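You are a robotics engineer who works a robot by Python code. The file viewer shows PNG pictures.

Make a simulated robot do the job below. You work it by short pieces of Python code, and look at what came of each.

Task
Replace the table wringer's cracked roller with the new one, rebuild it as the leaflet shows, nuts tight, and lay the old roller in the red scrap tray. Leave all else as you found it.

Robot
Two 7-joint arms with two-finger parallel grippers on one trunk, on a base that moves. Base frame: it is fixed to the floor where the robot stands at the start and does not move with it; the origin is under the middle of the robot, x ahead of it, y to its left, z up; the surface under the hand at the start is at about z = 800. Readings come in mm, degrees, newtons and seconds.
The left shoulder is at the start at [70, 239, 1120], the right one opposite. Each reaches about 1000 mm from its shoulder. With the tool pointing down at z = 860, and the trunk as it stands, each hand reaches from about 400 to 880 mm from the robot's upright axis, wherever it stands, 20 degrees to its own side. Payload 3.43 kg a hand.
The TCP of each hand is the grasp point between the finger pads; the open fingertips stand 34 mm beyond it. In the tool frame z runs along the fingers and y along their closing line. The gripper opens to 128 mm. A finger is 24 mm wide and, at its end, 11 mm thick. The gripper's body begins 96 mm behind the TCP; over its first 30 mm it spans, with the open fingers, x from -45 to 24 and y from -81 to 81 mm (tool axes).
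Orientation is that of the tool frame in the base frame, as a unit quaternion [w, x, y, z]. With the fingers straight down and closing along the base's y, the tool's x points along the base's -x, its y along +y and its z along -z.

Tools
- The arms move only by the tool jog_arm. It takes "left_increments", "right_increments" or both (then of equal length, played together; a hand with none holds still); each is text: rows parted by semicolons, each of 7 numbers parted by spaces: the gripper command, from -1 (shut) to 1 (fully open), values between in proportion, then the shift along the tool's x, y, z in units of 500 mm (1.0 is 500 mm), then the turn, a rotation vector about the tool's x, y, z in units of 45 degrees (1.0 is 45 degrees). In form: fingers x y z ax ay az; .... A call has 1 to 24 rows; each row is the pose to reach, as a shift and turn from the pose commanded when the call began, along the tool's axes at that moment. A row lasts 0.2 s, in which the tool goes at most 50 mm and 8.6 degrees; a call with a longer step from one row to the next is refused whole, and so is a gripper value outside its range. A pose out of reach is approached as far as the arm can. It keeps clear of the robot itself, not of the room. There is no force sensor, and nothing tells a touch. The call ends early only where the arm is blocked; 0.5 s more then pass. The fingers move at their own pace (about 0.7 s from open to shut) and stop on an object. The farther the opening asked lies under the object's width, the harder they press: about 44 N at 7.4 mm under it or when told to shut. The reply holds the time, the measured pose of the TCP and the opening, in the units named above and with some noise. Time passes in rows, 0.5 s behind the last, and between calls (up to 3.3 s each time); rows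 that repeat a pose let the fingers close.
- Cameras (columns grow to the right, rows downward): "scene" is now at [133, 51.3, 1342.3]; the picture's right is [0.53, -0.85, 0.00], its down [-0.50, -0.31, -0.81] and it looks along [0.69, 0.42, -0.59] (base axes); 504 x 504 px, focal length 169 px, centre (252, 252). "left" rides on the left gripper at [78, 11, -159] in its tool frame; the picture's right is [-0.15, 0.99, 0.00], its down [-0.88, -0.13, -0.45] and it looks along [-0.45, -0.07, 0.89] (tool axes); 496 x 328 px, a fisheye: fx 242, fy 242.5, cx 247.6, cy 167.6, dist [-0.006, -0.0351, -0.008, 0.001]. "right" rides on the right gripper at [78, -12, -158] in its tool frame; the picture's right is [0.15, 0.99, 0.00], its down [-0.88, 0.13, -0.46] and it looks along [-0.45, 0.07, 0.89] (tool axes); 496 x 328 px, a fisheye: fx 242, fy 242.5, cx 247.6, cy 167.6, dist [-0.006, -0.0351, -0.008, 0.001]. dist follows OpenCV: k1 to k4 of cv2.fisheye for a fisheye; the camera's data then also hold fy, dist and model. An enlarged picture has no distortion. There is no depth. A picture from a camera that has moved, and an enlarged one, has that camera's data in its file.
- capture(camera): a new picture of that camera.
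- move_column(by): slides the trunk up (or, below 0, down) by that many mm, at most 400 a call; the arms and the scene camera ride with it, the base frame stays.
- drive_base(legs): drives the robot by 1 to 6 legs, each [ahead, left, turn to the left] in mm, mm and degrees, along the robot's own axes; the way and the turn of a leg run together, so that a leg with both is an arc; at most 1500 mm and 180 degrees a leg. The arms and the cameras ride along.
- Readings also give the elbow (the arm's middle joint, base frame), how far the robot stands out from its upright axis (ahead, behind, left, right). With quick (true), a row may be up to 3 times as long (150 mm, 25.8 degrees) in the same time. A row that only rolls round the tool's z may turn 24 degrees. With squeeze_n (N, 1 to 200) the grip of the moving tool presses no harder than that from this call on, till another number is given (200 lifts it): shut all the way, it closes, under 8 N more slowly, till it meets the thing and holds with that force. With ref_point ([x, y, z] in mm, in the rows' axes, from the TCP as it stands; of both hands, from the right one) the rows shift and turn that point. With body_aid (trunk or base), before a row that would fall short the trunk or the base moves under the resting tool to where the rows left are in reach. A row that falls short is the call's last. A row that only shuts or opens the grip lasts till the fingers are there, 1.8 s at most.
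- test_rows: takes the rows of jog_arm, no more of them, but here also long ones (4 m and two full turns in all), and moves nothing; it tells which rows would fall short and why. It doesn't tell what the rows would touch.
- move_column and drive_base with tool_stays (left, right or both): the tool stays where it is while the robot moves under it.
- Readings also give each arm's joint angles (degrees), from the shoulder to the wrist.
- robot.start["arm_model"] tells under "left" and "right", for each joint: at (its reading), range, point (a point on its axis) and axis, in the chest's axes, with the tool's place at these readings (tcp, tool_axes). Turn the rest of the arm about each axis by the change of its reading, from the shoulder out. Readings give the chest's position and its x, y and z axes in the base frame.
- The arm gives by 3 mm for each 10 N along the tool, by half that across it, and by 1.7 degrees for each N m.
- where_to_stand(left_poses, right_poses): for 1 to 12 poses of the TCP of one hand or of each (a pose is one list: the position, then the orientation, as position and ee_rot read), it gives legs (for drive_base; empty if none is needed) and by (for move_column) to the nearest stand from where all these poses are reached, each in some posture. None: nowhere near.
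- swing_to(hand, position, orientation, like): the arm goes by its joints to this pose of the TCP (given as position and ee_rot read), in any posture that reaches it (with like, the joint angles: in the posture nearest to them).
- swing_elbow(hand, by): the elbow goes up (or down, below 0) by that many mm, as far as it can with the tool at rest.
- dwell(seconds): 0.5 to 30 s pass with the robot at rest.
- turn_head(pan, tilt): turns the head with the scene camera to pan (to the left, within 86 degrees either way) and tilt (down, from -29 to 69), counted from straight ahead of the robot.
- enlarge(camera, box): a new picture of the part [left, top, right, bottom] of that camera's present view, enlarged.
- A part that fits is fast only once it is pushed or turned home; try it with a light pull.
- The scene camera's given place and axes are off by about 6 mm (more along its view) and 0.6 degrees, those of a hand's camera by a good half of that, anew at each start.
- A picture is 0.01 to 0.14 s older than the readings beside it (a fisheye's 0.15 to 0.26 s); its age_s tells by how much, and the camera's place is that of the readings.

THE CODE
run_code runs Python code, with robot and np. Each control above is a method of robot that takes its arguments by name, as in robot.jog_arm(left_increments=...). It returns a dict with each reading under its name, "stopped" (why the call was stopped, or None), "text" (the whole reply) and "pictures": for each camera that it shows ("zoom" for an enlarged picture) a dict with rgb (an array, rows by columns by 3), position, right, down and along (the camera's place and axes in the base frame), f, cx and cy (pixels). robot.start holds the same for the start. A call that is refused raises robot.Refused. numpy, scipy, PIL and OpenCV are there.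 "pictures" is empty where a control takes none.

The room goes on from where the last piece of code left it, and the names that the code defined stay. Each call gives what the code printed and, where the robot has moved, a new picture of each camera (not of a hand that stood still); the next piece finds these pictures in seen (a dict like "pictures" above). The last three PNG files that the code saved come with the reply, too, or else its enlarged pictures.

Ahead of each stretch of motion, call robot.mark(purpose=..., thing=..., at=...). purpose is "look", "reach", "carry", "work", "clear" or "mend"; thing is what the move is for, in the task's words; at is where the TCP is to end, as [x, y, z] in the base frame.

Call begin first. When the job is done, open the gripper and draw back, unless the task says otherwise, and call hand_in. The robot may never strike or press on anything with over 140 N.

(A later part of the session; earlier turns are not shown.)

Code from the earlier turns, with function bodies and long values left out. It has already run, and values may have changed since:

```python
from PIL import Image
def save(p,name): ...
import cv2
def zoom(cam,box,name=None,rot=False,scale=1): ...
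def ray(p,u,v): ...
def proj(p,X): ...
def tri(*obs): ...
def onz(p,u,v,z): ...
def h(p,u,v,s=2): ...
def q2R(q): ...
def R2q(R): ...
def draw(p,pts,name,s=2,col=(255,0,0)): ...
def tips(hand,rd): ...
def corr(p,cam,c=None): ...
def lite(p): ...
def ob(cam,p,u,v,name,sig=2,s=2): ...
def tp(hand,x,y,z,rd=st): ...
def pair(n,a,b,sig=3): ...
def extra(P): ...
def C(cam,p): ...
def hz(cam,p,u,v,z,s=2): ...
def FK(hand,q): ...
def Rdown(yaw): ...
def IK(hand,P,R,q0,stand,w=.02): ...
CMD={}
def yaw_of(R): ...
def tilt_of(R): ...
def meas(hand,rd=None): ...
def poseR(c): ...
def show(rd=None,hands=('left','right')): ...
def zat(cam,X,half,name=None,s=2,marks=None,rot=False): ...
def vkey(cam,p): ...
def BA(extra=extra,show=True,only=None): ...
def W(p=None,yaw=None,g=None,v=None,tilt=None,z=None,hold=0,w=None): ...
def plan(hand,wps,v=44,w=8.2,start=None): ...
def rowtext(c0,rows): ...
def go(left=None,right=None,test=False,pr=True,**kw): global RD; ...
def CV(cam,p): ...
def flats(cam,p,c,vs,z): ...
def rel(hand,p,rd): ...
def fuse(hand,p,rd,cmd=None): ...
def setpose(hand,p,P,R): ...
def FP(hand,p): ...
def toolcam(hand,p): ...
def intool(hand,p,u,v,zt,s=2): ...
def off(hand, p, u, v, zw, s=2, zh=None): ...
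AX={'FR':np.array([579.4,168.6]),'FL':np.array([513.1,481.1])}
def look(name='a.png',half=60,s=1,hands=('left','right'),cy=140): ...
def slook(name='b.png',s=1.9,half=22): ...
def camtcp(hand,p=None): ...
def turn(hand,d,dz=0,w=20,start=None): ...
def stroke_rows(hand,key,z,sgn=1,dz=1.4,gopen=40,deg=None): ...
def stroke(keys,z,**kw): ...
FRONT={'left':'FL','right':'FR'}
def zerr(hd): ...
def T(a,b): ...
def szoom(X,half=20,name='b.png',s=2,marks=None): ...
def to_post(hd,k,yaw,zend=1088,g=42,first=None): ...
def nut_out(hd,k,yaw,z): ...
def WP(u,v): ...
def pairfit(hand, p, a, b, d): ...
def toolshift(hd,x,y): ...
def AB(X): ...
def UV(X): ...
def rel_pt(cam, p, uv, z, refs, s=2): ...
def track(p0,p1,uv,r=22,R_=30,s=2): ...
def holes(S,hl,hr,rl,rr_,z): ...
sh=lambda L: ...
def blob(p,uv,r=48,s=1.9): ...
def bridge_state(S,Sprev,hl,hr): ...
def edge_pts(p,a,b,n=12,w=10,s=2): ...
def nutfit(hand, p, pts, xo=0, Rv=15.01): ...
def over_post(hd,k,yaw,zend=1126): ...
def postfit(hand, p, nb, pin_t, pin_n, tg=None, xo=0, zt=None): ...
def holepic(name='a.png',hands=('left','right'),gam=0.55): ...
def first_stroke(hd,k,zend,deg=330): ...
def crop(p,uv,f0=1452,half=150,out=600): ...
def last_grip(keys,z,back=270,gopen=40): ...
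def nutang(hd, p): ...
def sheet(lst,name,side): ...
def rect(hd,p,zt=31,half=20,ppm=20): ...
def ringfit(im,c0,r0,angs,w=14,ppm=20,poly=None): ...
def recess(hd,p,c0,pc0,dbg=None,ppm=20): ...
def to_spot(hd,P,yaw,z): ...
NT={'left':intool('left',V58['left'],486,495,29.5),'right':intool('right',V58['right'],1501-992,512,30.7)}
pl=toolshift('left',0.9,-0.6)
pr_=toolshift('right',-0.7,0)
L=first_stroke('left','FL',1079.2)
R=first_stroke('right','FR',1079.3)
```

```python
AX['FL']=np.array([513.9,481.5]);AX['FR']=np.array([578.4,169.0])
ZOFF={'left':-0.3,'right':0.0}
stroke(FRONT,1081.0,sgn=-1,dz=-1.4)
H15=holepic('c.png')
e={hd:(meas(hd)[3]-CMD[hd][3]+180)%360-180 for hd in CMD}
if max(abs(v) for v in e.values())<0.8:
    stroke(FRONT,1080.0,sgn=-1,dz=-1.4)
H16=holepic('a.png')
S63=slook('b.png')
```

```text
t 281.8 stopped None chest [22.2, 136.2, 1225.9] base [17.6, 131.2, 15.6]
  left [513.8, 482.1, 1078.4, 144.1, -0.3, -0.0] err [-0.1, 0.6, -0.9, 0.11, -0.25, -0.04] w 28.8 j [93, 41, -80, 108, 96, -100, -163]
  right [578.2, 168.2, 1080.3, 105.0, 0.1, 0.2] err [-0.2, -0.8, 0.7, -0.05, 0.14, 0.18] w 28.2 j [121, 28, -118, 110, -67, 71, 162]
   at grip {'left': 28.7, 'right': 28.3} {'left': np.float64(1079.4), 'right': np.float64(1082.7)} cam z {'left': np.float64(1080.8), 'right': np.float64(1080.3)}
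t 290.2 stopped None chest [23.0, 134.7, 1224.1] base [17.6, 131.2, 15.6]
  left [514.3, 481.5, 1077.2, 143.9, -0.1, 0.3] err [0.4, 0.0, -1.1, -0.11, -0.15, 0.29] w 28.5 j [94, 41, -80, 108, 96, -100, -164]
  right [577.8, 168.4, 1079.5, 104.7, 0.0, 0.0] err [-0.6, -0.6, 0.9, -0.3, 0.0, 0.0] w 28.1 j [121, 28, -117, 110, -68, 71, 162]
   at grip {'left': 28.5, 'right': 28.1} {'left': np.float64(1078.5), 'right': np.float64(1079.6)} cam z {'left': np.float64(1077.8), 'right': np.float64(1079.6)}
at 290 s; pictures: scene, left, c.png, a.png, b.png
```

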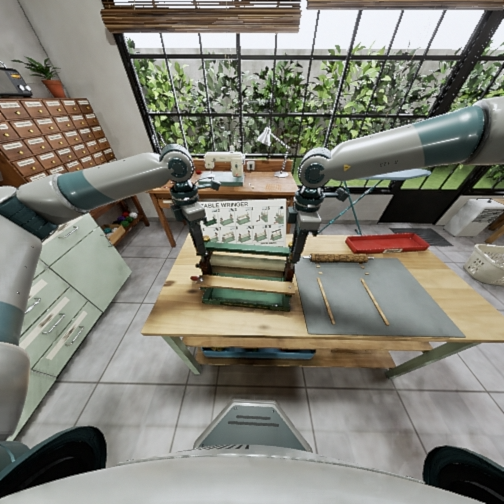

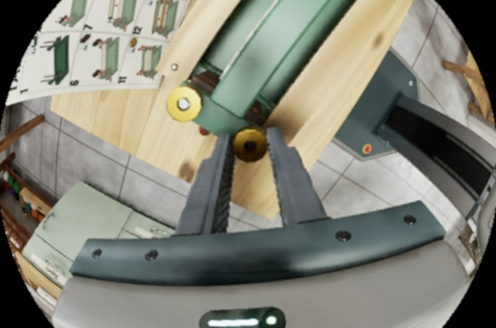

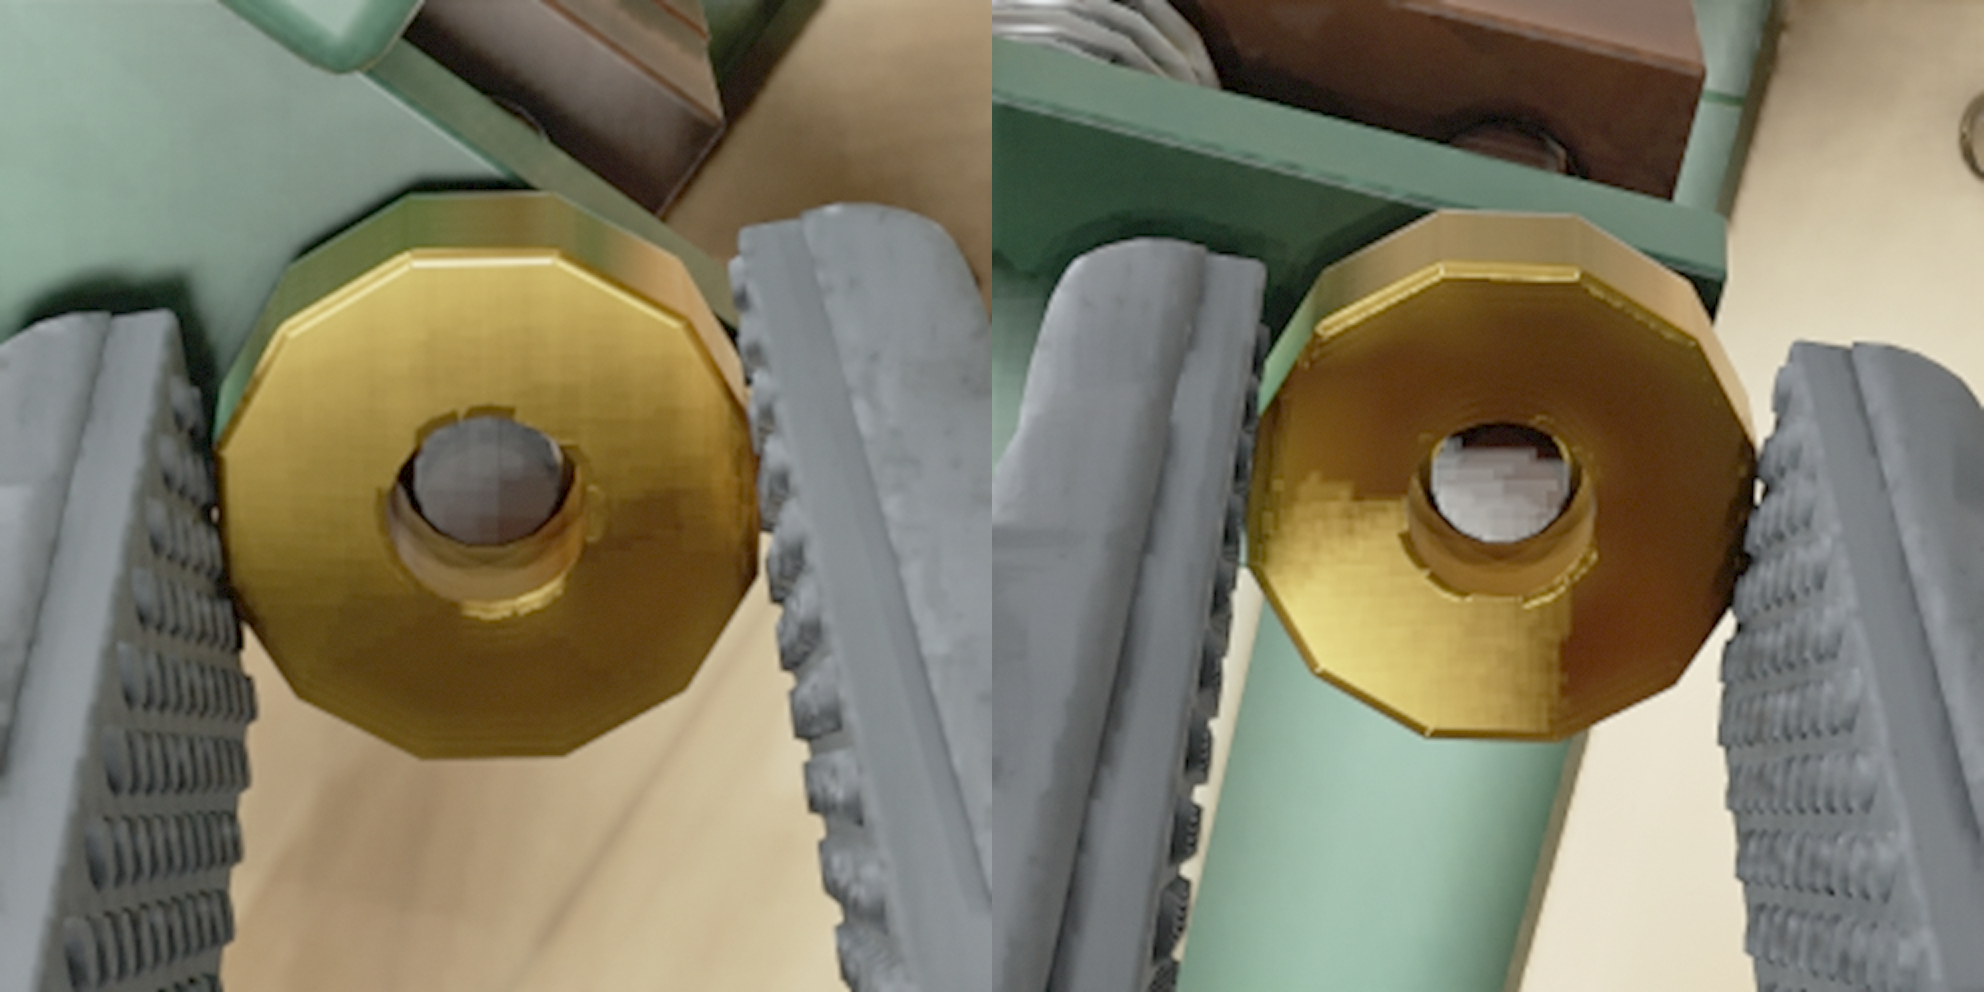

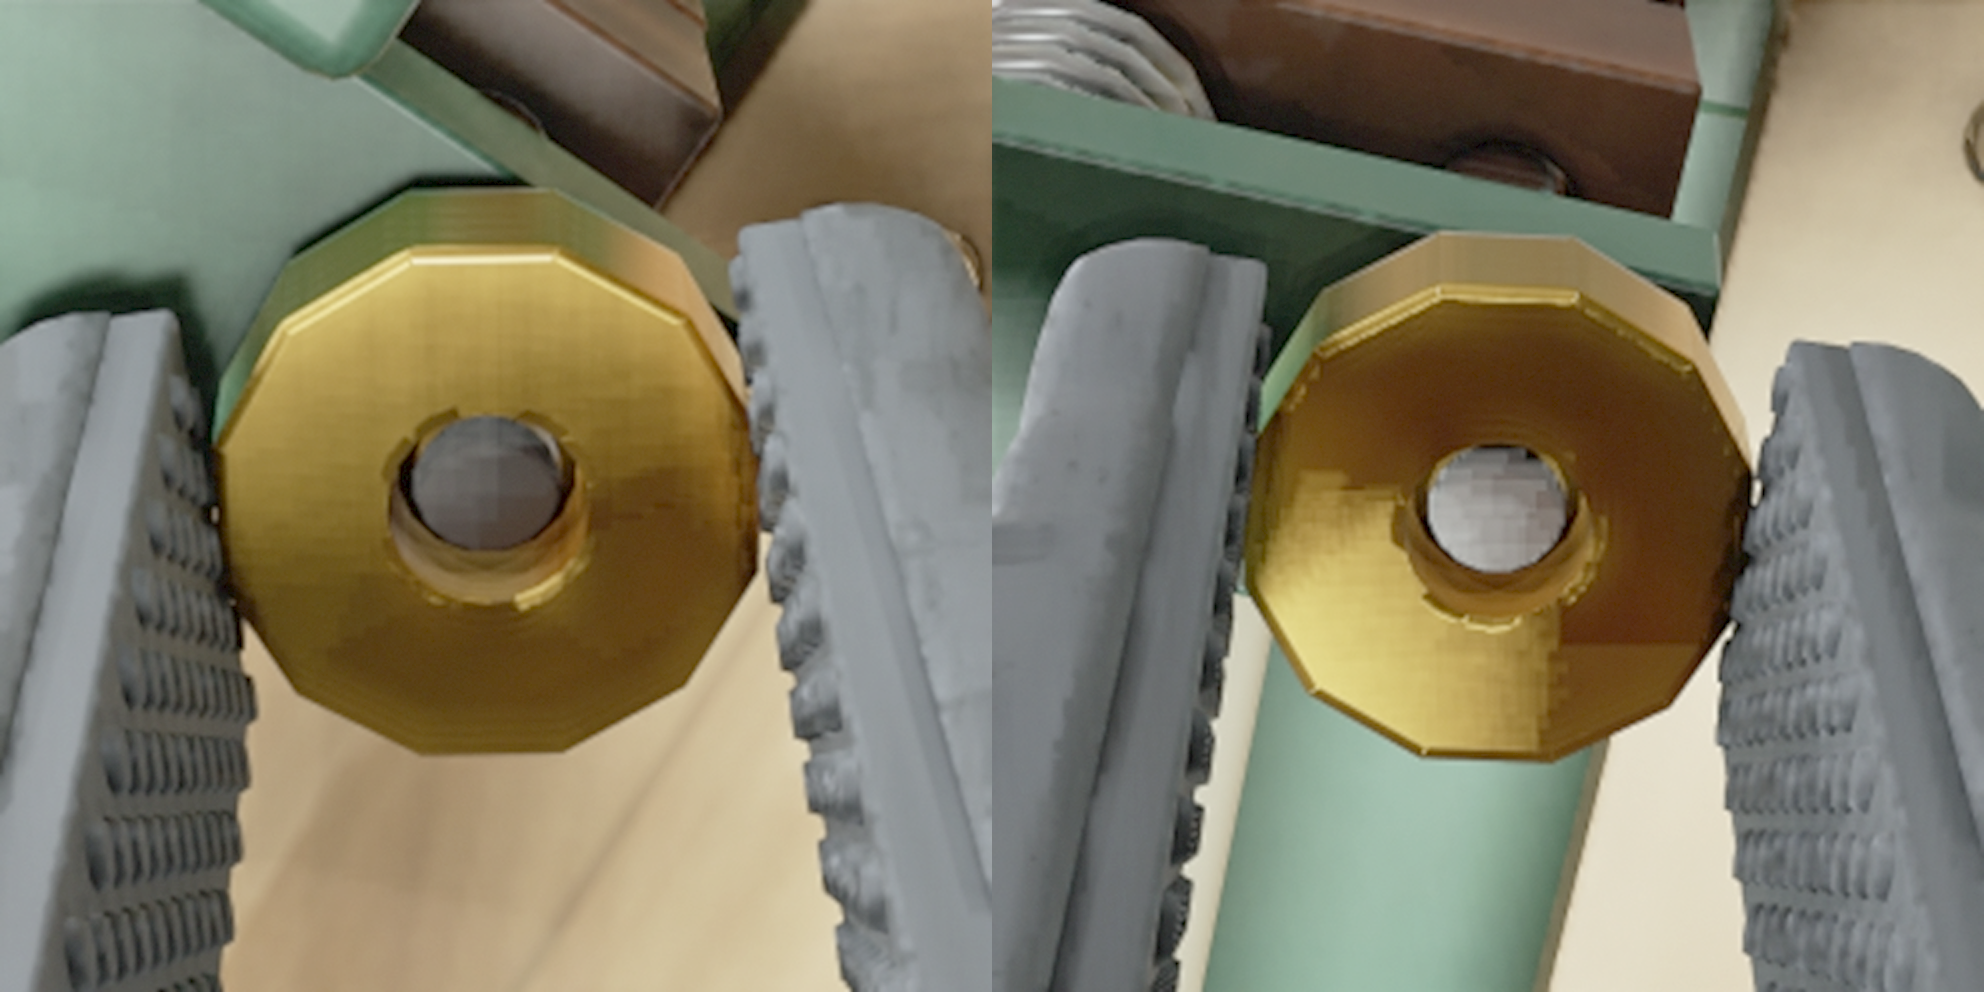

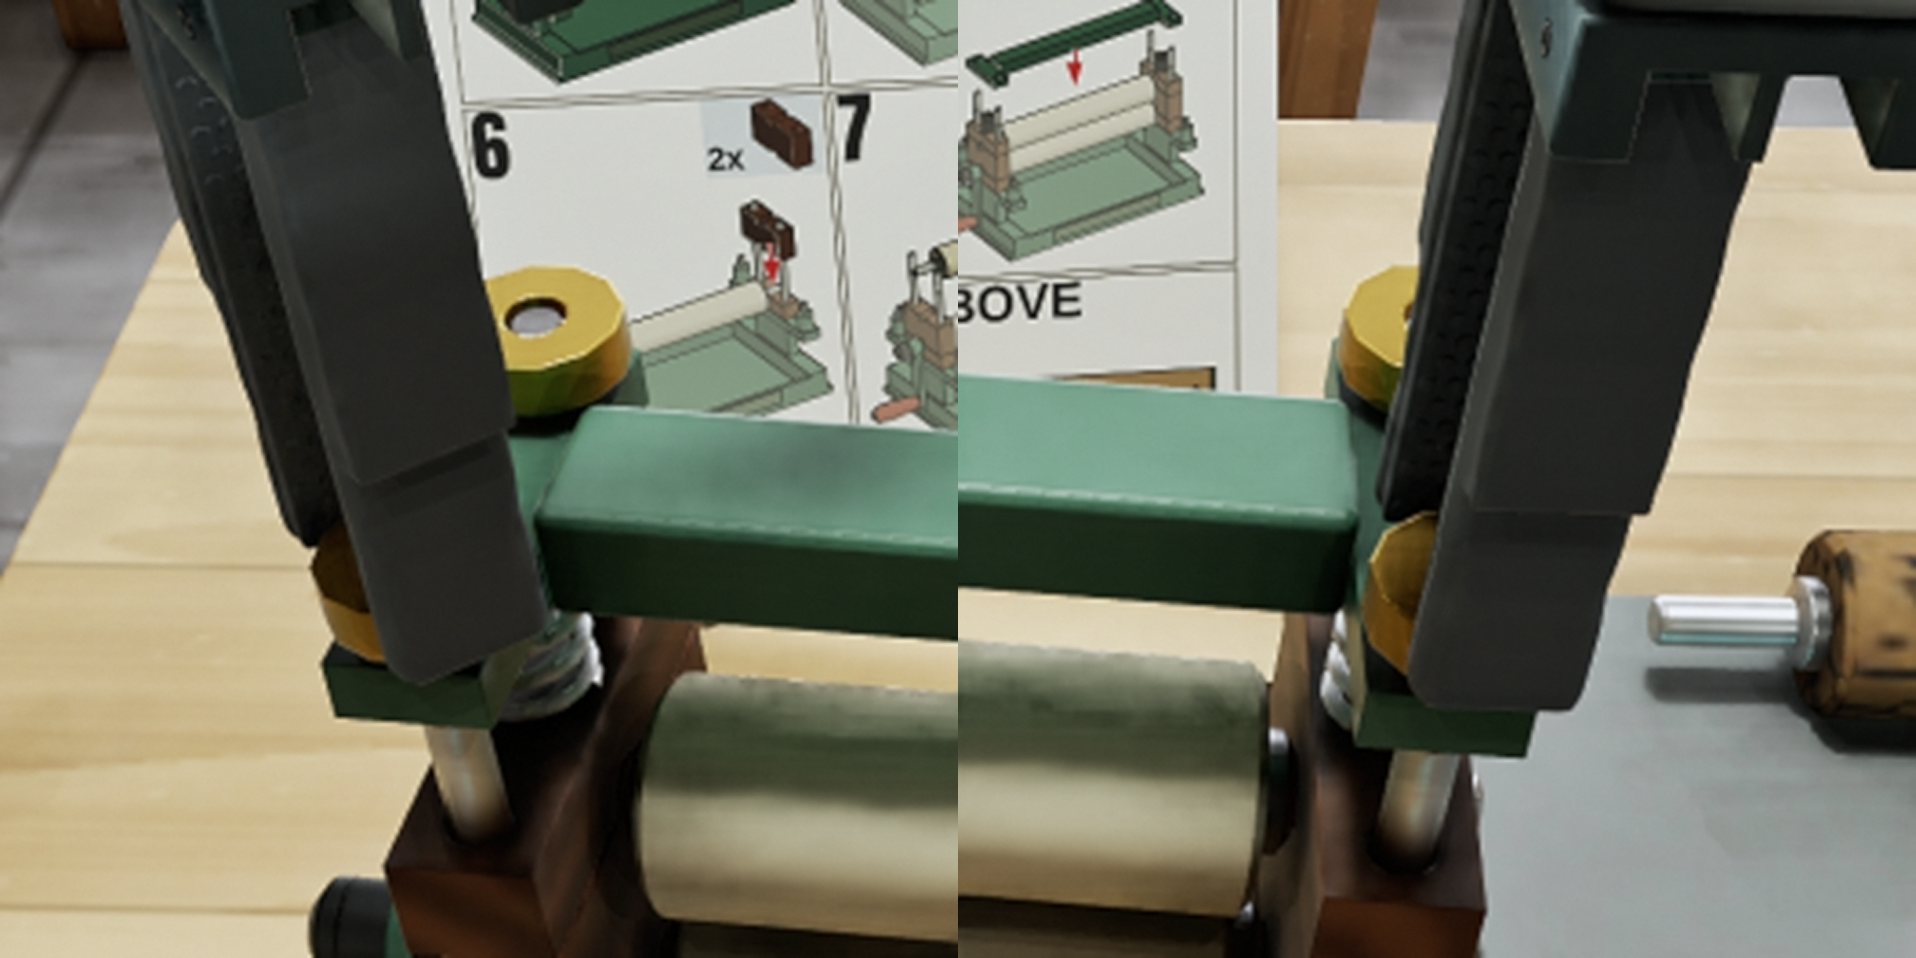

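```python
ZOFF={'left':0.2,'right':-0.3}
stroke(FRONT,1079.1,sgn=-1,dz=-1.4)
H17=holepic('a.png')
S64=slook('b.png')
```

```text
t 298.3 stopped None chest [22.2, 135.5, 1224.6] base [17.6, 131.2, 15.6]
  left [515.1, 480.8, 1077.8, 144.3, 0.2, -0.2] err [1.2, -0.7, -0.1, 0.25, 0.18, -0.18] w 26.9 j [94, 41, -81, 108, 96, -100, -163]
  right [578.3, 167.8, 1077.3, 105.1, -0.1, -0.2] err [-0.1, -1.2, -0.1, 0.11, -0.14, -0.18] w 26.9 j [120, 28, -117, 110, -68, 72, 162]
   at grip {'left': 26.9, 'right': 26.9} {'left': np.float64(1078.9), 'right': np.float64(1079.4)} cam z {'left': np.float64(1079.1), 'right': np.float64(1078.2)}
at 298 s; pictures: scene, a.png, b.png
```

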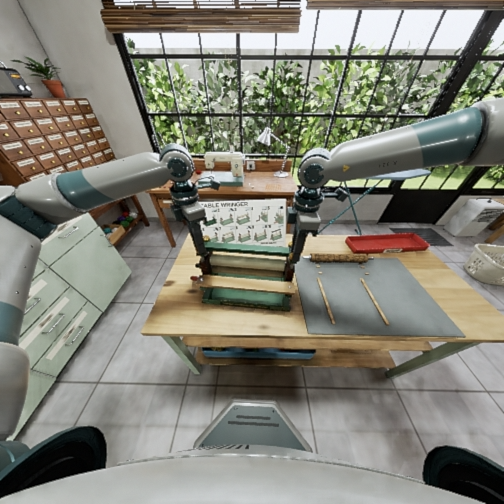

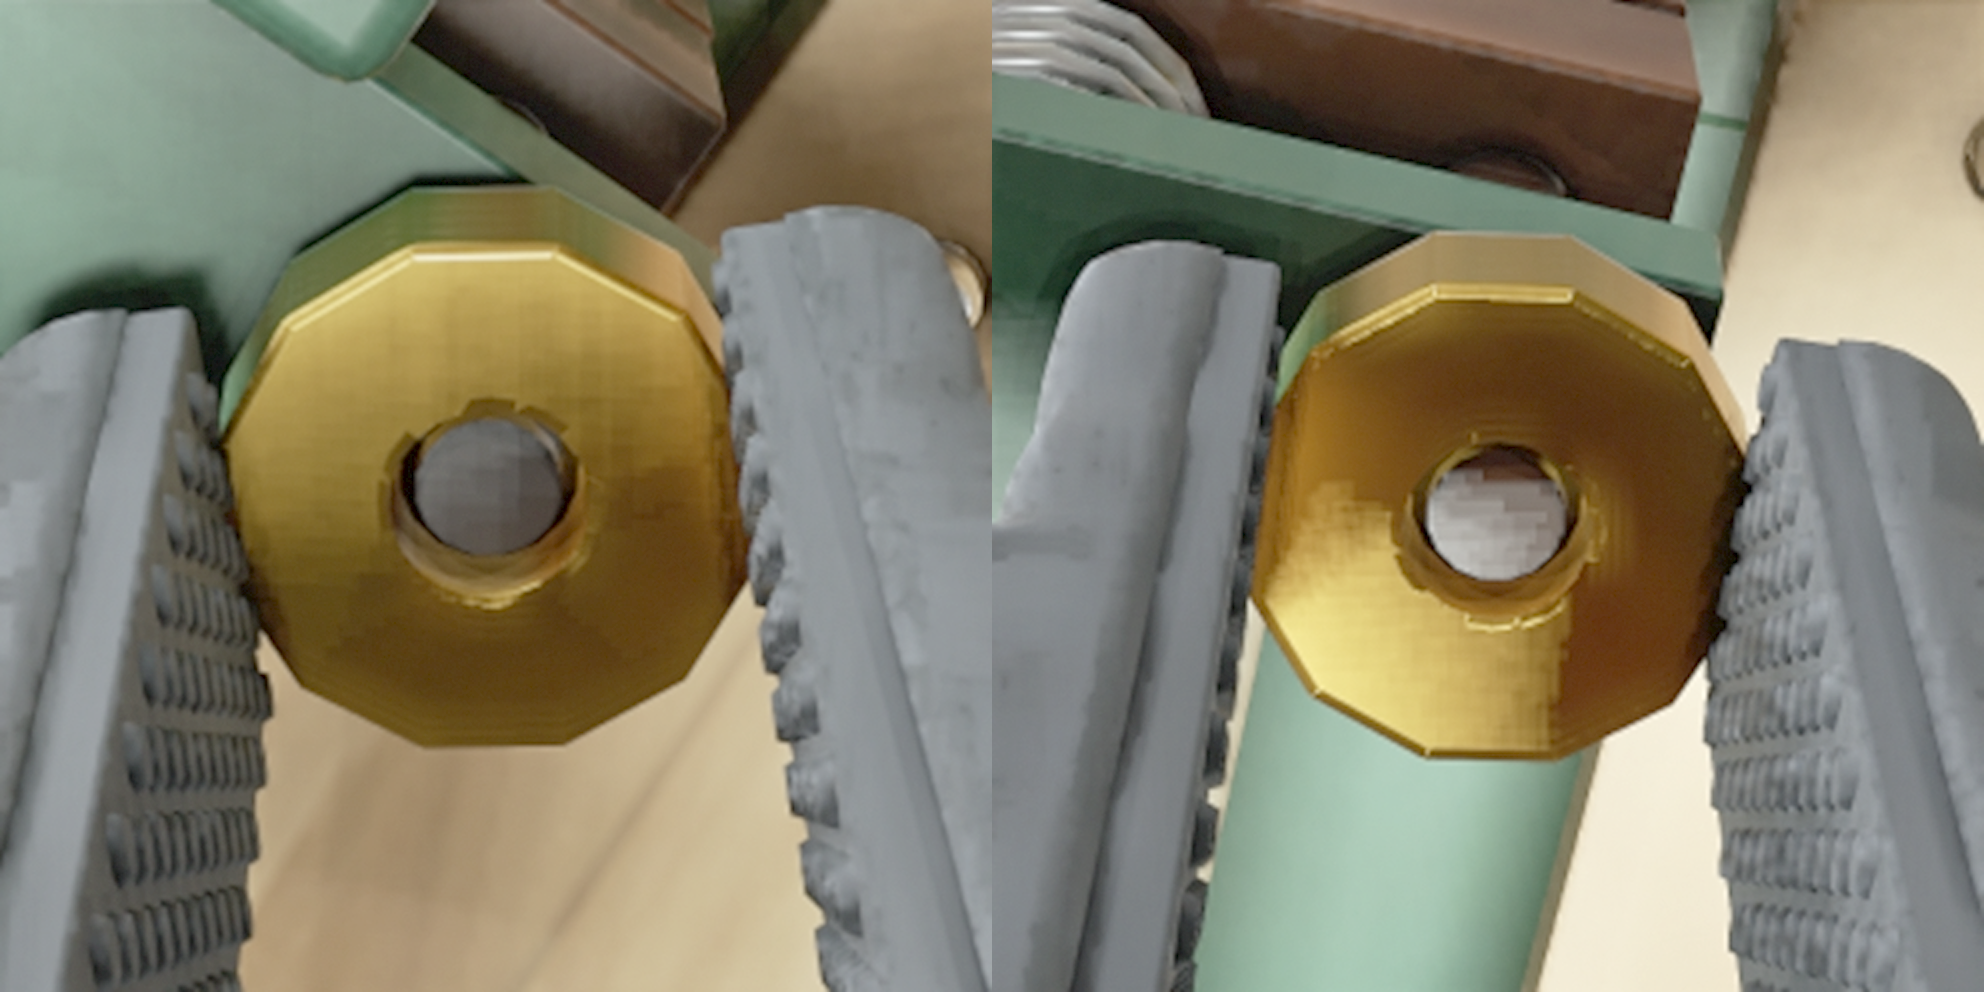

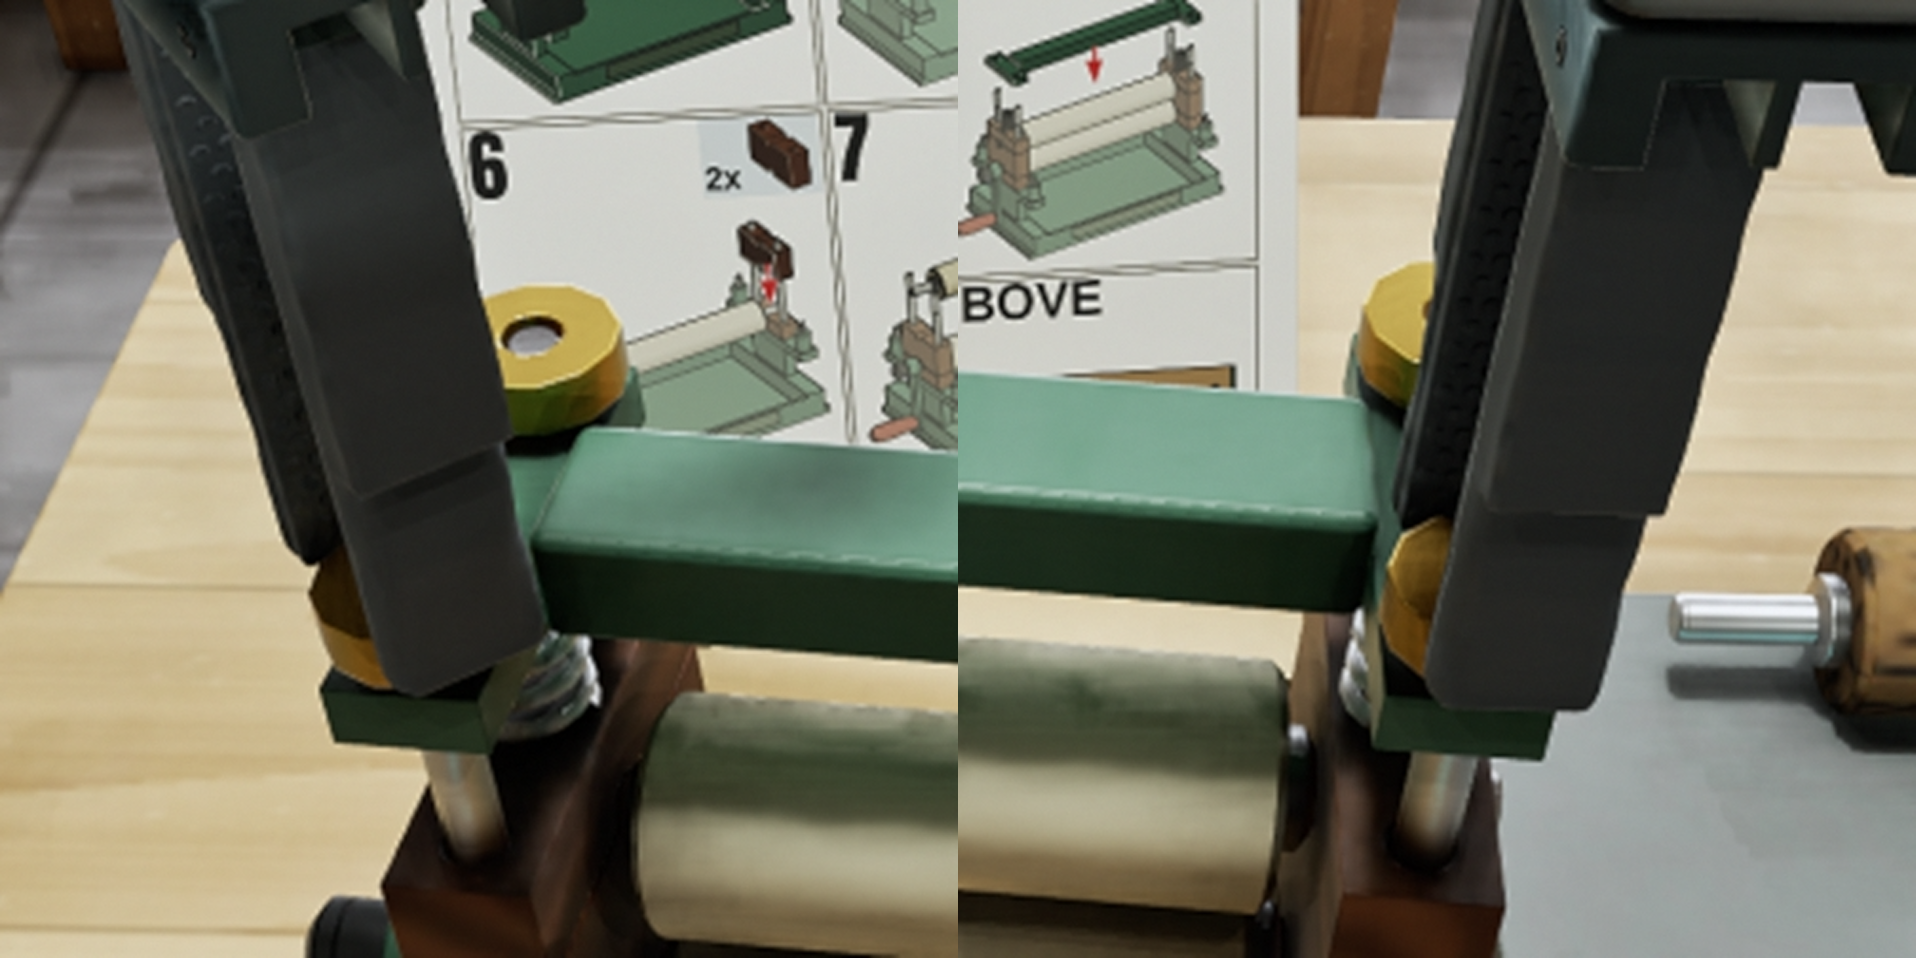

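```python
last_grip(FRONT,{'left':1078.0,'right':1077.9},back=330)
H18=holepic('c.png')
go(left=turn('left',-210,-.7,w=22),right=turn('right',-210,-.7,w=22),quick=True)
H19=holepic('a.png')
S65=slook('b.png')
```

```text
t 302.6 stopped None chest [21.3, 135.4, 1227.4] base [17.6, 131.2, 15.6]
  left [514.7, 480.7, 1077.9, 114.2, 0.2, 0.0] err [0.8, -0.8, -0.1, 0.24, 0.16, 0.03] w 28.5 j [106, 41, -98, 109, 102, -89, 165]
  right [577.9, 167.6, 1076.8, 75.1, -0.1, 0.1] err [-0.5, -1.4, -1.1, 0.14, -0.07, 0.09] w 28.6 j [98, 32, -87, 110, -81, 94, -161]
t 305.9 stopped None chest [21.5, 135.9, 1224.9] base [17.6, 131.2, 15.6]
  left [514.1, 480.3, 1077.6, -95.8, 0.1, 0.2] err [0.2, -1.2, 0.3, 0.25, 0.09, 0.24] w 28.4 j [98, 42, -86, 108, 98, -97, -44]
  right [577.8, 168.1, 1076.2, -134.5, -0.1, 0.2] err [-0.6, -0.9, -1.0, 0.54, -0.09, 0.21] w 28.8 j [110, 31, -103, 110, -74, 82, 46]
at 306 s; pictures: scene, right, left, c.png, a.png, b.png
```

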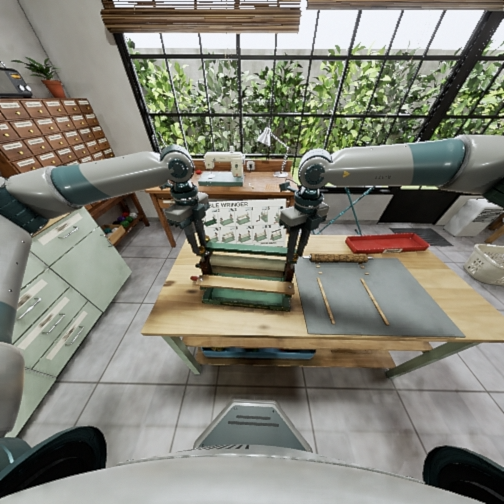

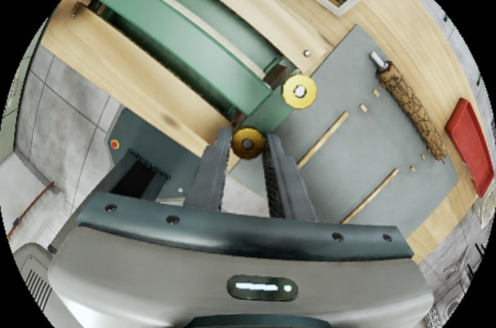

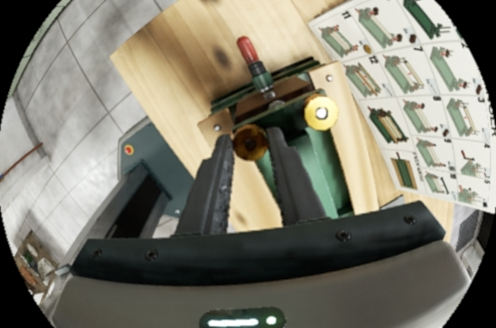

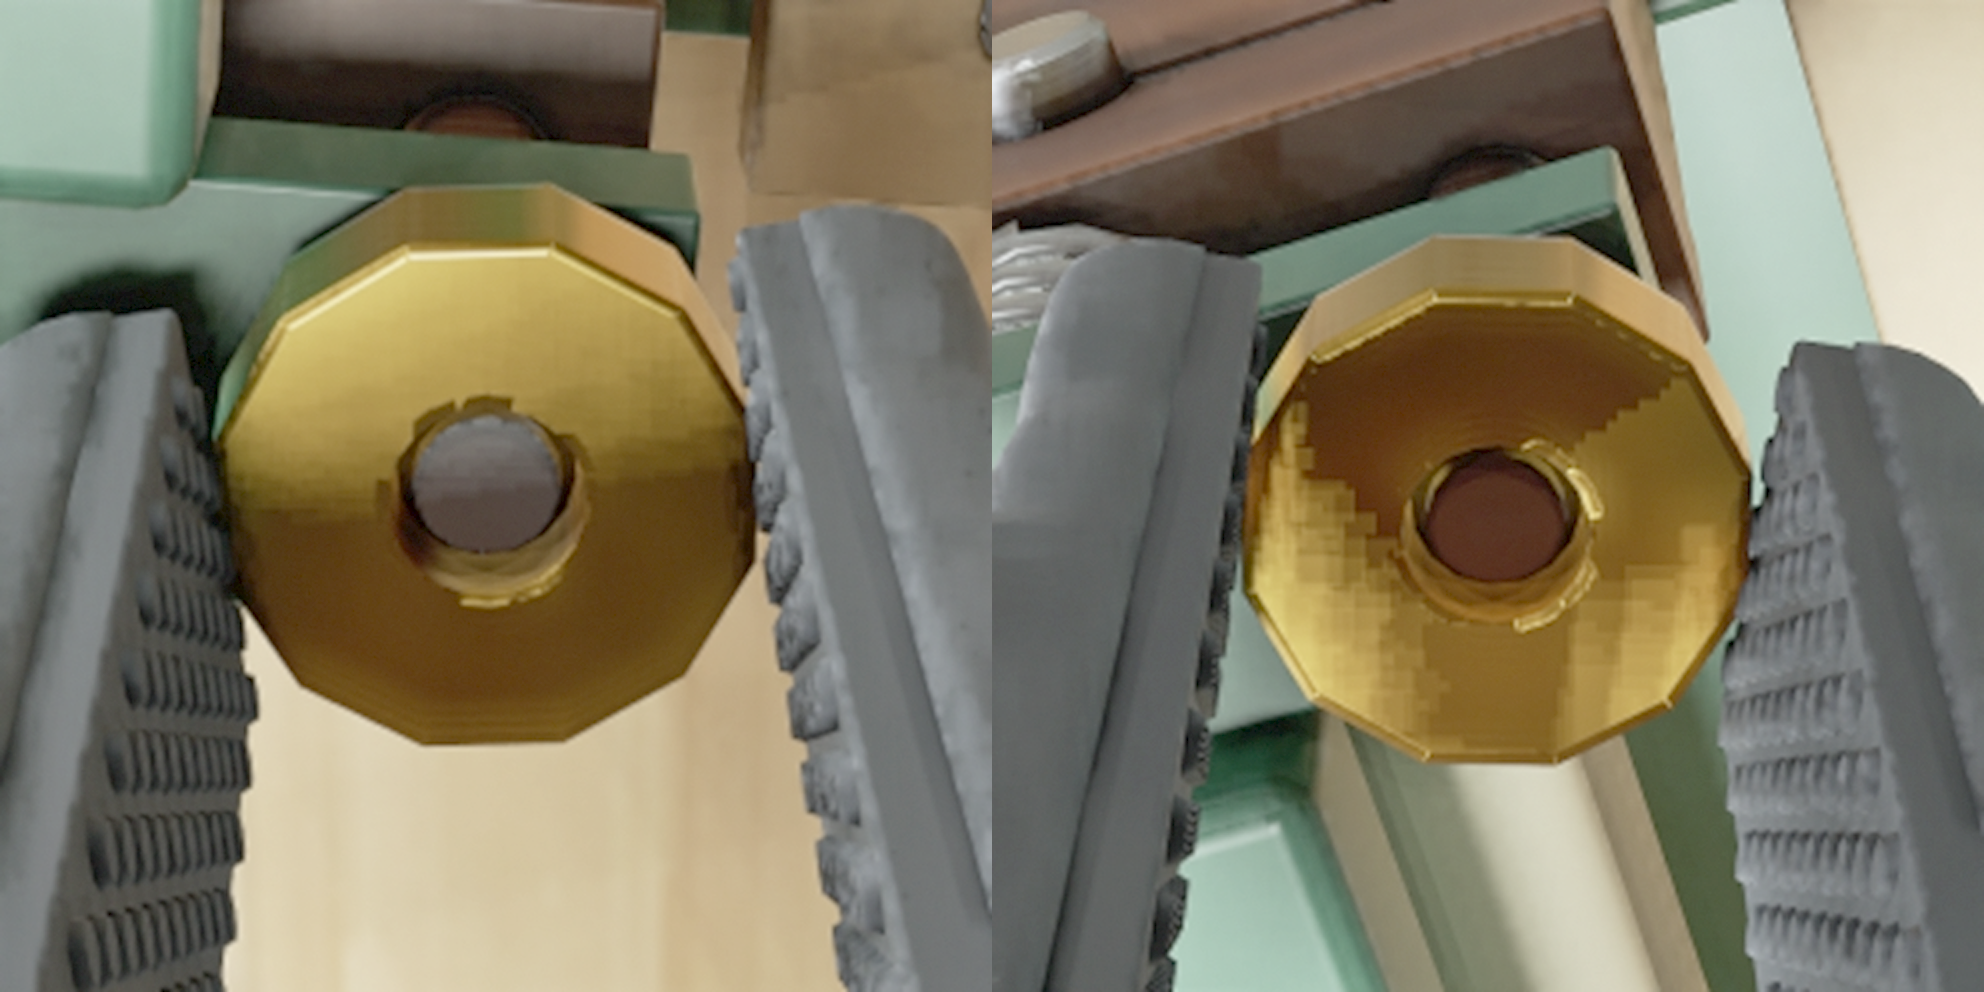

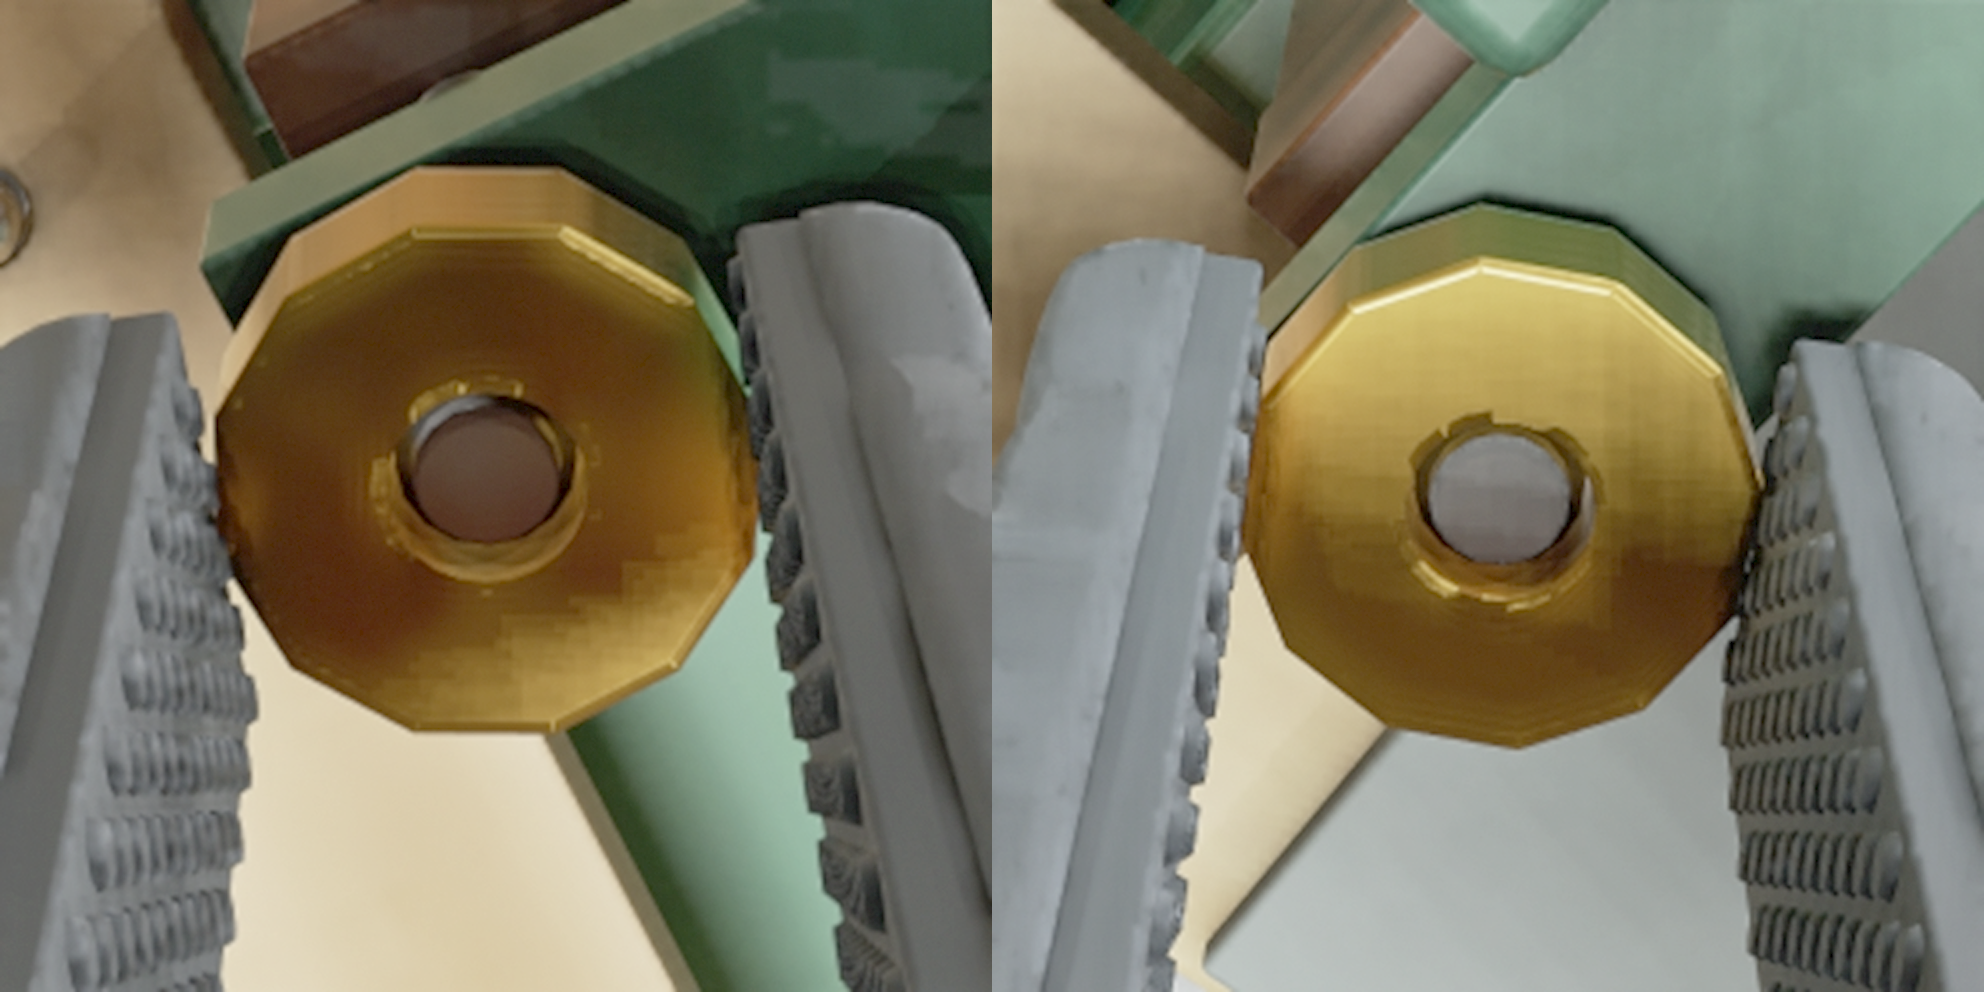

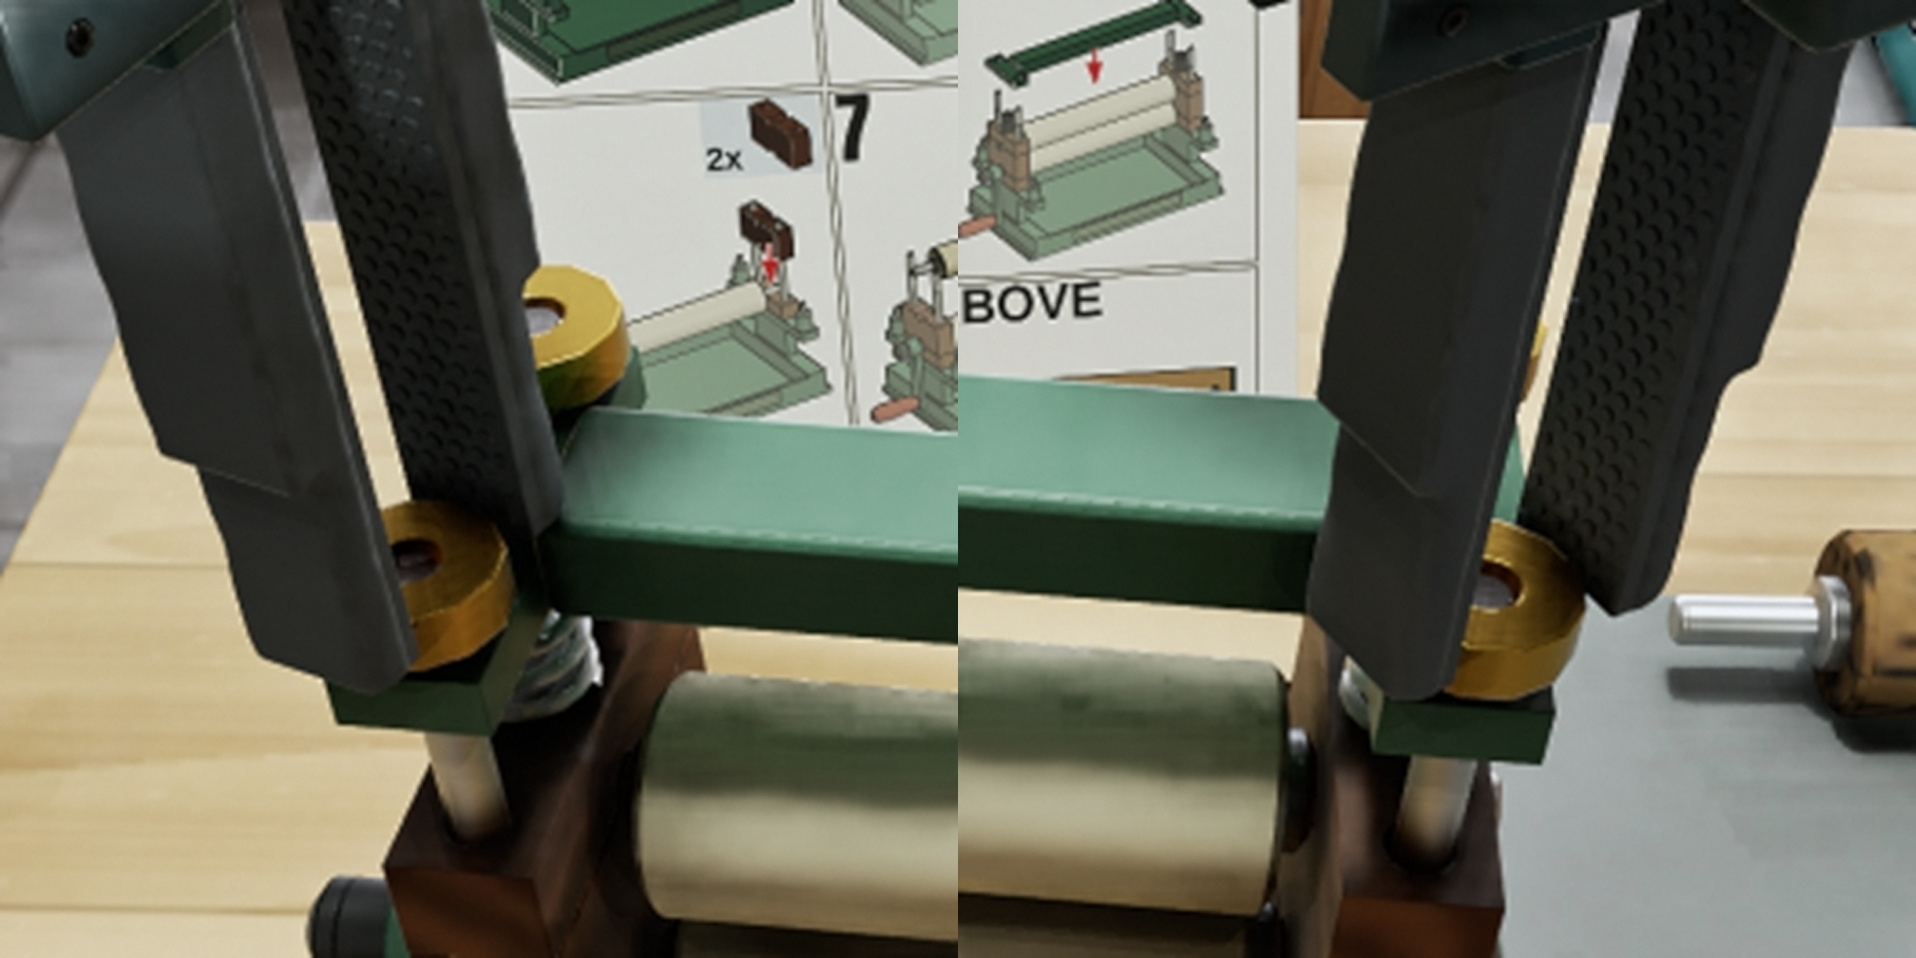

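```python
def reg(ref,im,box):
    # shift of im against ref from a fixed patch
    x0,y0,x1,y1=box
    a=cv2.cvtColor(ref,cv2.COLOR_RGB2GRAY).astype(np.float32);b=cv2.cvtColor(im,cv2.COLOR_RGB2GRAY).astype(np.float32)
    r=cv2.matchTemplate(b,a[y0:y1,x0:x1],cv2.TM_CCOEFF_NORMED);_,mx,_,(x,y)=cv2.minMaxLoc(r)
    sub=lambda l,c,rr:(l-rr)/(2*(l-2*c+rr))
    dx=x-x0+sub(r[y,x-1],r[y,x],r[y,x+1]);dy=y-y0+sub(r[y-1,x],r[y,x],r[y+1,x]);return dx,dy,mx
def aligned(lst,side,box,cropb,s=2.4):
    ref=globals()[lst[0]][side]['rgb'];out=[]
    for n in lst:
        im=globals()[n][side]['rgb'];dx,dy,mx=reg(ref,im,box);print(side,n,round(dx,2),round(dy,2),round(mx,2))
        M=np.array([[s,0,-(cropb[0]+dx)*s],[0,s,-(cropb[1]+dy)*s]])
        o=cv2.warpAffine(im,M,(int((cropb[2]-cropb[0])*s),int((cropb[3]-cropb[1])*s)),flags=cv2.INTER_CUBIC)
        o=(255*(o/255.)**.65).astype(np.uint8);cv2.putText(o,n,(10,30),0,1,(255,0,0),2);out.append(o)
    im=np.hstack(out)
    for y in range(0,im.shape[0],50): im[y,::6]=(255,0,0)
    return im
l=['S4','S54','S64','S65']
Image.fromarray(aligned(l,'left',(150,420,300,480),(150,120,355,490))).save('a.png')
Image.fromarray(aligned(l,'right',(175,430,300,490),(140,120,345,490))).save('b.png')
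```

```text
left S4 -0.0 -0.01 1.0
left S54 -8.18 -5.54 0.99
left S64 -8.91 -3.23 1.0
left S65 -7.78 -13.63 1.0
right S4 0.01 -0.0 1.0
right S54 -7.77 -2.33 0.98
right S64 1.24 -1.61 0.99
right S65 1.06 -0.94 0.98
at 306 s; pictures: a.png, b.png
```

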